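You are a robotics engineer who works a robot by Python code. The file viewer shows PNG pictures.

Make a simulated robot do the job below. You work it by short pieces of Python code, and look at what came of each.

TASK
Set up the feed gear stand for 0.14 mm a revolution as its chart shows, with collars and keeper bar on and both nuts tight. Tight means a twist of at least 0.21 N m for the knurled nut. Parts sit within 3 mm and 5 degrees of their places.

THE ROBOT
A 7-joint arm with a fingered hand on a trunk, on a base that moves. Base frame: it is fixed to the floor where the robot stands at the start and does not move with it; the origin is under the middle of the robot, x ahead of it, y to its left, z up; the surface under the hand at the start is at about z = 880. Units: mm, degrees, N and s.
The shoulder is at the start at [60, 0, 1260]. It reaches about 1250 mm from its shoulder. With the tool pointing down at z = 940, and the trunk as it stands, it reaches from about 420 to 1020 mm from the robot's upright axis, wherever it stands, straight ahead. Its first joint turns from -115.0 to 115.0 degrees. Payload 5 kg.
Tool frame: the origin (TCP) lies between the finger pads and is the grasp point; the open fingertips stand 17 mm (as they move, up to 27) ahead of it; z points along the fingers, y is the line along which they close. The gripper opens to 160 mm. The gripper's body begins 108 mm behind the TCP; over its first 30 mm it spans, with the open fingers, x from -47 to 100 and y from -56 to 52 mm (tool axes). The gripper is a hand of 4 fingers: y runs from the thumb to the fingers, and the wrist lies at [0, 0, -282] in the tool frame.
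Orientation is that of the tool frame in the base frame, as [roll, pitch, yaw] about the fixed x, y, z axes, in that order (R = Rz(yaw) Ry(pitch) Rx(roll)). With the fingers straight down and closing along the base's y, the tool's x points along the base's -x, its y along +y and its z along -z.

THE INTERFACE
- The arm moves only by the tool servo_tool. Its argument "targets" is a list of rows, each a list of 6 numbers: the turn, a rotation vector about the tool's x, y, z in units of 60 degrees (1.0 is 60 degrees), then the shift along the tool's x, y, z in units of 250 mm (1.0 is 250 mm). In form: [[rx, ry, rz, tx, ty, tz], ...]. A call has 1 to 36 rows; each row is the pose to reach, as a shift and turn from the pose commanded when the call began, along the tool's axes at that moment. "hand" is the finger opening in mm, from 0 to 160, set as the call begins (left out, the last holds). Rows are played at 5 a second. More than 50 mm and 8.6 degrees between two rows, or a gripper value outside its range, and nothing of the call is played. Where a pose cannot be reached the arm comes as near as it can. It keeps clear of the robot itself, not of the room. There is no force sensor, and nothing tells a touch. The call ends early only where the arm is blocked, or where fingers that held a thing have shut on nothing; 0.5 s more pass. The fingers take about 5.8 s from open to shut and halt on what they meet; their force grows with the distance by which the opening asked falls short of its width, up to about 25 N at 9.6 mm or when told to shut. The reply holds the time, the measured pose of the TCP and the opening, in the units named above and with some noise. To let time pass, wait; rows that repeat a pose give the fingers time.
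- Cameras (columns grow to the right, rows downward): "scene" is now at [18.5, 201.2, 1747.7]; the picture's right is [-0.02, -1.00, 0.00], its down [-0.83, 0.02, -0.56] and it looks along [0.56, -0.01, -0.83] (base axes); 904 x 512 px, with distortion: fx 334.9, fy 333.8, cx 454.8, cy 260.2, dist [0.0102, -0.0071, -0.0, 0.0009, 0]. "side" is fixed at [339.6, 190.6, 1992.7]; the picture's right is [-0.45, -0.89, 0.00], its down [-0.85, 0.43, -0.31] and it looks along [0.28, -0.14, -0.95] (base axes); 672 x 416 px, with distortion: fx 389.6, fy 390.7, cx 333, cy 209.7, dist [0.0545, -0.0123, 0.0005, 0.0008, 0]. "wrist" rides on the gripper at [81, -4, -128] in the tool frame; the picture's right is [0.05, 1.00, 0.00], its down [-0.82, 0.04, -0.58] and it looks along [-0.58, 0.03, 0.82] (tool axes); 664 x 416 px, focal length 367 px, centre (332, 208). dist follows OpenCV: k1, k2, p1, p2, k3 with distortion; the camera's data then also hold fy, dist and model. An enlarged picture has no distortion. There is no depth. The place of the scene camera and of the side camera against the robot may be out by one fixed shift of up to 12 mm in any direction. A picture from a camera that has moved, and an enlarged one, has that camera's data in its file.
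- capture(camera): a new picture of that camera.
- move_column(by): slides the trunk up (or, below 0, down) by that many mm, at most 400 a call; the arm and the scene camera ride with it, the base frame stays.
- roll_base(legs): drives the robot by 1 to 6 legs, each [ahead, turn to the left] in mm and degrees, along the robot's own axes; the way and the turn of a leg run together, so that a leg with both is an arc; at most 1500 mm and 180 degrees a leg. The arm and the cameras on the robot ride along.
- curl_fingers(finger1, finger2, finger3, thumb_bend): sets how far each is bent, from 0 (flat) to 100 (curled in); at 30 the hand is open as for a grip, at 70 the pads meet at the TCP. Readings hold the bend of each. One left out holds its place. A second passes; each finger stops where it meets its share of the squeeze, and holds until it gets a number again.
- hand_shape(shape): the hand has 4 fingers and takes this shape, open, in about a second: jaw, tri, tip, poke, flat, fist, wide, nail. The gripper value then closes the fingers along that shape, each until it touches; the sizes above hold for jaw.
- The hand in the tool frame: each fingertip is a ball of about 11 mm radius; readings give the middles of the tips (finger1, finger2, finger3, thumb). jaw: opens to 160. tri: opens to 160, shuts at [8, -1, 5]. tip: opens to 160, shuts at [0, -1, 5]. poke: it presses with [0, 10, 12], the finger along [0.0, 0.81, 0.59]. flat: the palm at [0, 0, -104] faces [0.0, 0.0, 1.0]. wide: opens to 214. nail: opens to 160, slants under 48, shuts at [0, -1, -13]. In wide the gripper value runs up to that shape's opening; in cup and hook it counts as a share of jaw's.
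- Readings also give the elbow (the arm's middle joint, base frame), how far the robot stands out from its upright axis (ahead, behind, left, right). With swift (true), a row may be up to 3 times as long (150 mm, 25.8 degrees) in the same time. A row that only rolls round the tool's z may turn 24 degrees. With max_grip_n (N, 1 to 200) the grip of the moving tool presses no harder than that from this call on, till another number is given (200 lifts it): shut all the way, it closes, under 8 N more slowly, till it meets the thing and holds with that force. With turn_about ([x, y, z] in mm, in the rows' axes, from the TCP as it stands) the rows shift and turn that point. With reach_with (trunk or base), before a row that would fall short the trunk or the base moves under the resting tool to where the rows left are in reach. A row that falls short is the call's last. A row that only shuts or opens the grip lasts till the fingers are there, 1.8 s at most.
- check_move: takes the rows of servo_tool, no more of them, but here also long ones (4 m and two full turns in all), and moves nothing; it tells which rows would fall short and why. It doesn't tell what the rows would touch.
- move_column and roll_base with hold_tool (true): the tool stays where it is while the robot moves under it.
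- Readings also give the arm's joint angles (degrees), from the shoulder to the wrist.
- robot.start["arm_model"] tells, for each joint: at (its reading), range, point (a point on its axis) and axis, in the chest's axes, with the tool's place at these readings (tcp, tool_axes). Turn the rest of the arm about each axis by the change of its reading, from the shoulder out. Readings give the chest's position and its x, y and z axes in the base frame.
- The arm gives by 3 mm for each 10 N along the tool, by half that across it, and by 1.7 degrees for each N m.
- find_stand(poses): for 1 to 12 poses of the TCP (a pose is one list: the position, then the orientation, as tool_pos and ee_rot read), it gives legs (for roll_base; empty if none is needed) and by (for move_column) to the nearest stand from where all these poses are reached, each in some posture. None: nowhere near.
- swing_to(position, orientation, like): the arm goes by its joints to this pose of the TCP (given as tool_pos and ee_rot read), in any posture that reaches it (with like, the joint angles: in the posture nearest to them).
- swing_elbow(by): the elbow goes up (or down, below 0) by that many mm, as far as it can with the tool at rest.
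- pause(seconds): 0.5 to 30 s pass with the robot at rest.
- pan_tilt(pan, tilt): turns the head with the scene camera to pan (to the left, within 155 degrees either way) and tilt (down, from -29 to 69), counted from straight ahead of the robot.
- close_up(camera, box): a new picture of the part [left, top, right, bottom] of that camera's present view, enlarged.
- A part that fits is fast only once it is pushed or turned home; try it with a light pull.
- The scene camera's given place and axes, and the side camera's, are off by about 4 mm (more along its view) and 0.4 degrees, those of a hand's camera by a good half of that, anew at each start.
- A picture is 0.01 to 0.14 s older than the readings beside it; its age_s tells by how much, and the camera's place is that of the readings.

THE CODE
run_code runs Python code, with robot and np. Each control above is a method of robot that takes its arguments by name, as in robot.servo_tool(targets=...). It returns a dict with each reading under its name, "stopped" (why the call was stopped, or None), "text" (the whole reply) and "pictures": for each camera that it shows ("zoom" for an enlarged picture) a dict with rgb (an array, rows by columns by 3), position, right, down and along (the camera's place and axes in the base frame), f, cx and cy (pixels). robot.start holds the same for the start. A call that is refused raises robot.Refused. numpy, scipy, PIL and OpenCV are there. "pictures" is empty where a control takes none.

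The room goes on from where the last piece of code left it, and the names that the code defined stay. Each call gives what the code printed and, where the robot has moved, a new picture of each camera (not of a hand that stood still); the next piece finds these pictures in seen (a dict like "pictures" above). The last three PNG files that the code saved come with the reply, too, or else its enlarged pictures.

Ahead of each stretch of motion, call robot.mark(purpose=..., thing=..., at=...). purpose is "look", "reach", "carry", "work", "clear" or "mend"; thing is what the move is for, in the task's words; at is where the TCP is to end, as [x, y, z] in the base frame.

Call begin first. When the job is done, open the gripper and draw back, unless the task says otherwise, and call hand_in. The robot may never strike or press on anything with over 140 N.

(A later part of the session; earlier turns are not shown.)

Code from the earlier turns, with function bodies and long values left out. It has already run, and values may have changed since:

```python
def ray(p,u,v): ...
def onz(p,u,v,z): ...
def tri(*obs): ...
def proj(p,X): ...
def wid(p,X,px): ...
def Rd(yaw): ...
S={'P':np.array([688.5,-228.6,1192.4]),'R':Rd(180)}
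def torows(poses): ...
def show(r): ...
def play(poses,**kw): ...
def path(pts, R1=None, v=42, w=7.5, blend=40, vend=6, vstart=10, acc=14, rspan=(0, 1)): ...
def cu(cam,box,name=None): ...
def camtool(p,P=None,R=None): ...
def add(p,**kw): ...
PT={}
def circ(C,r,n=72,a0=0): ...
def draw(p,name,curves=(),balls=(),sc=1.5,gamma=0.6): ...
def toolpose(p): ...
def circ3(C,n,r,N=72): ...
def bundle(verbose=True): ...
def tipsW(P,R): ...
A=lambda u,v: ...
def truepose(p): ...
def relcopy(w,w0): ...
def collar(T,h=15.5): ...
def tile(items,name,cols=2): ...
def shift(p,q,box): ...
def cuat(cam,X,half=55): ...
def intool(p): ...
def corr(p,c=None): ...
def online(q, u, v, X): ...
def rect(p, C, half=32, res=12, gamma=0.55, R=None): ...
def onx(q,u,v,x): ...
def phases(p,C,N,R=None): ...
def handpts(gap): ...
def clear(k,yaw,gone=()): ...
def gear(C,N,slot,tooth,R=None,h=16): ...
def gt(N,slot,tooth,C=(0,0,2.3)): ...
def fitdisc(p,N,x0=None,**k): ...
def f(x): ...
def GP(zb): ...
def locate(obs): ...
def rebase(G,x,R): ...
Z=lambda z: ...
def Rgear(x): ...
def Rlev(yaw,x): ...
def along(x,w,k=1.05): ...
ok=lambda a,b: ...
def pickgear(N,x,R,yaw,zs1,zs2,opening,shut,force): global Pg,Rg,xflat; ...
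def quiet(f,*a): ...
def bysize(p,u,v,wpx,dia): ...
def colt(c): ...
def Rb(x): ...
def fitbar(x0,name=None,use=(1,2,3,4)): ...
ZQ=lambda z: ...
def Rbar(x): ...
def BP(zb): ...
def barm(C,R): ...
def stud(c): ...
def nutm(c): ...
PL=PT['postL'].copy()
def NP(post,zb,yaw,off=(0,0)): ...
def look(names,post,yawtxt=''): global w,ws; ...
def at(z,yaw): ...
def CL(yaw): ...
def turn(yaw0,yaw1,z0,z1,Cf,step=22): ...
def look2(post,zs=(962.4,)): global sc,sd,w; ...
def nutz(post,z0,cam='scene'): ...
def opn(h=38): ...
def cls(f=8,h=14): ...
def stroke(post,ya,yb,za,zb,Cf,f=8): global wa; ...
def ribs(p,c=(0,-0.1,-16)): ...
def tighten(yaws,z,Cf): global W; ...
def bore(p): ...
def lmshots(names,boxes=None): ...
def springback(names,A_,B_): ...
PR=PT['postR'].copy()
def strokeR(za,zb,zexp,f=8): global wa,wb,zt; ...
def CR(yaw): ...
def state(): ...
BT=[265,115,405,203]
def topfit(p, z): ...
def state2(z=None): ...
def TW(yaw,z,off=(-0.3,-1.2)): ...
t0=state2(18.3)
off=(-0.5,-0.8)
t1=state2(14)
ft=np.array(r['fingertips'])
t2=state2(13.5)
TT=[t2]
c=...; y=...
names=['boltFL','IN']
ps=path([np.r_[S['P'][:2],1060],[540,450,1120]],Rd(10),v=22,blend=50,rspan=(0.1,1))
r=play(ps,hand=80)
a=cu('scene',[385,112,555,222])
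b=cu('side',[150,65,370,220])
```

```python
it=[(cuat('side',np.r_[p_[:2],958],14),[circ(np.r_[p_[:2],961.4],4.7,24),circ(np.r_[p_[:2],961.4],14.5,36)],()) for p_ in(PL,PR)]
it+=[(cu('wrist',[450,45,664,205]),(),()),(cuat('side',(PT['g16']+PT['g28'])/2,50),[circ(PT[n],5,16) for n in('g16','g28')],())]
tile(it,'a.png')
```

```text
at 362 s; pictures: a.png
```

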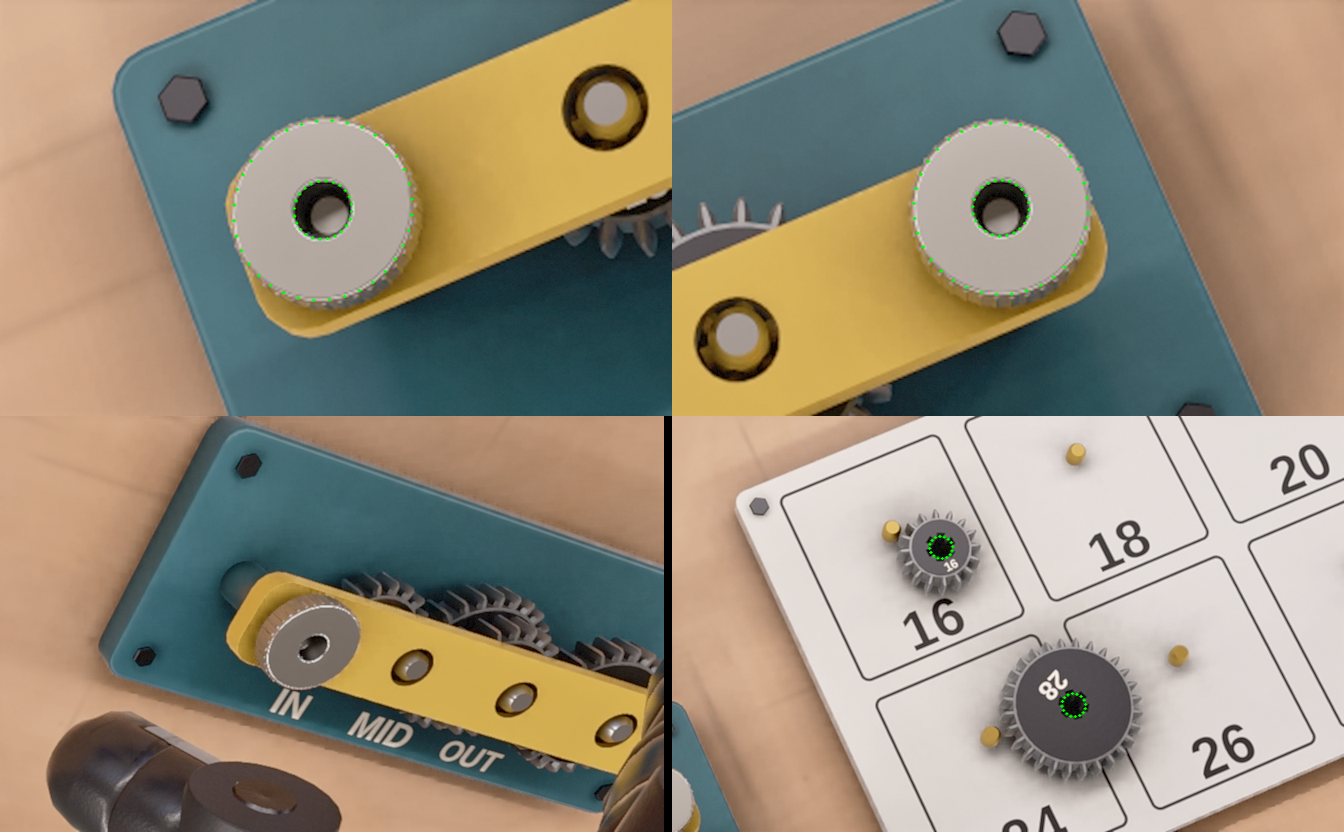

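Request:
hand_in()

```text
Handed in.
```

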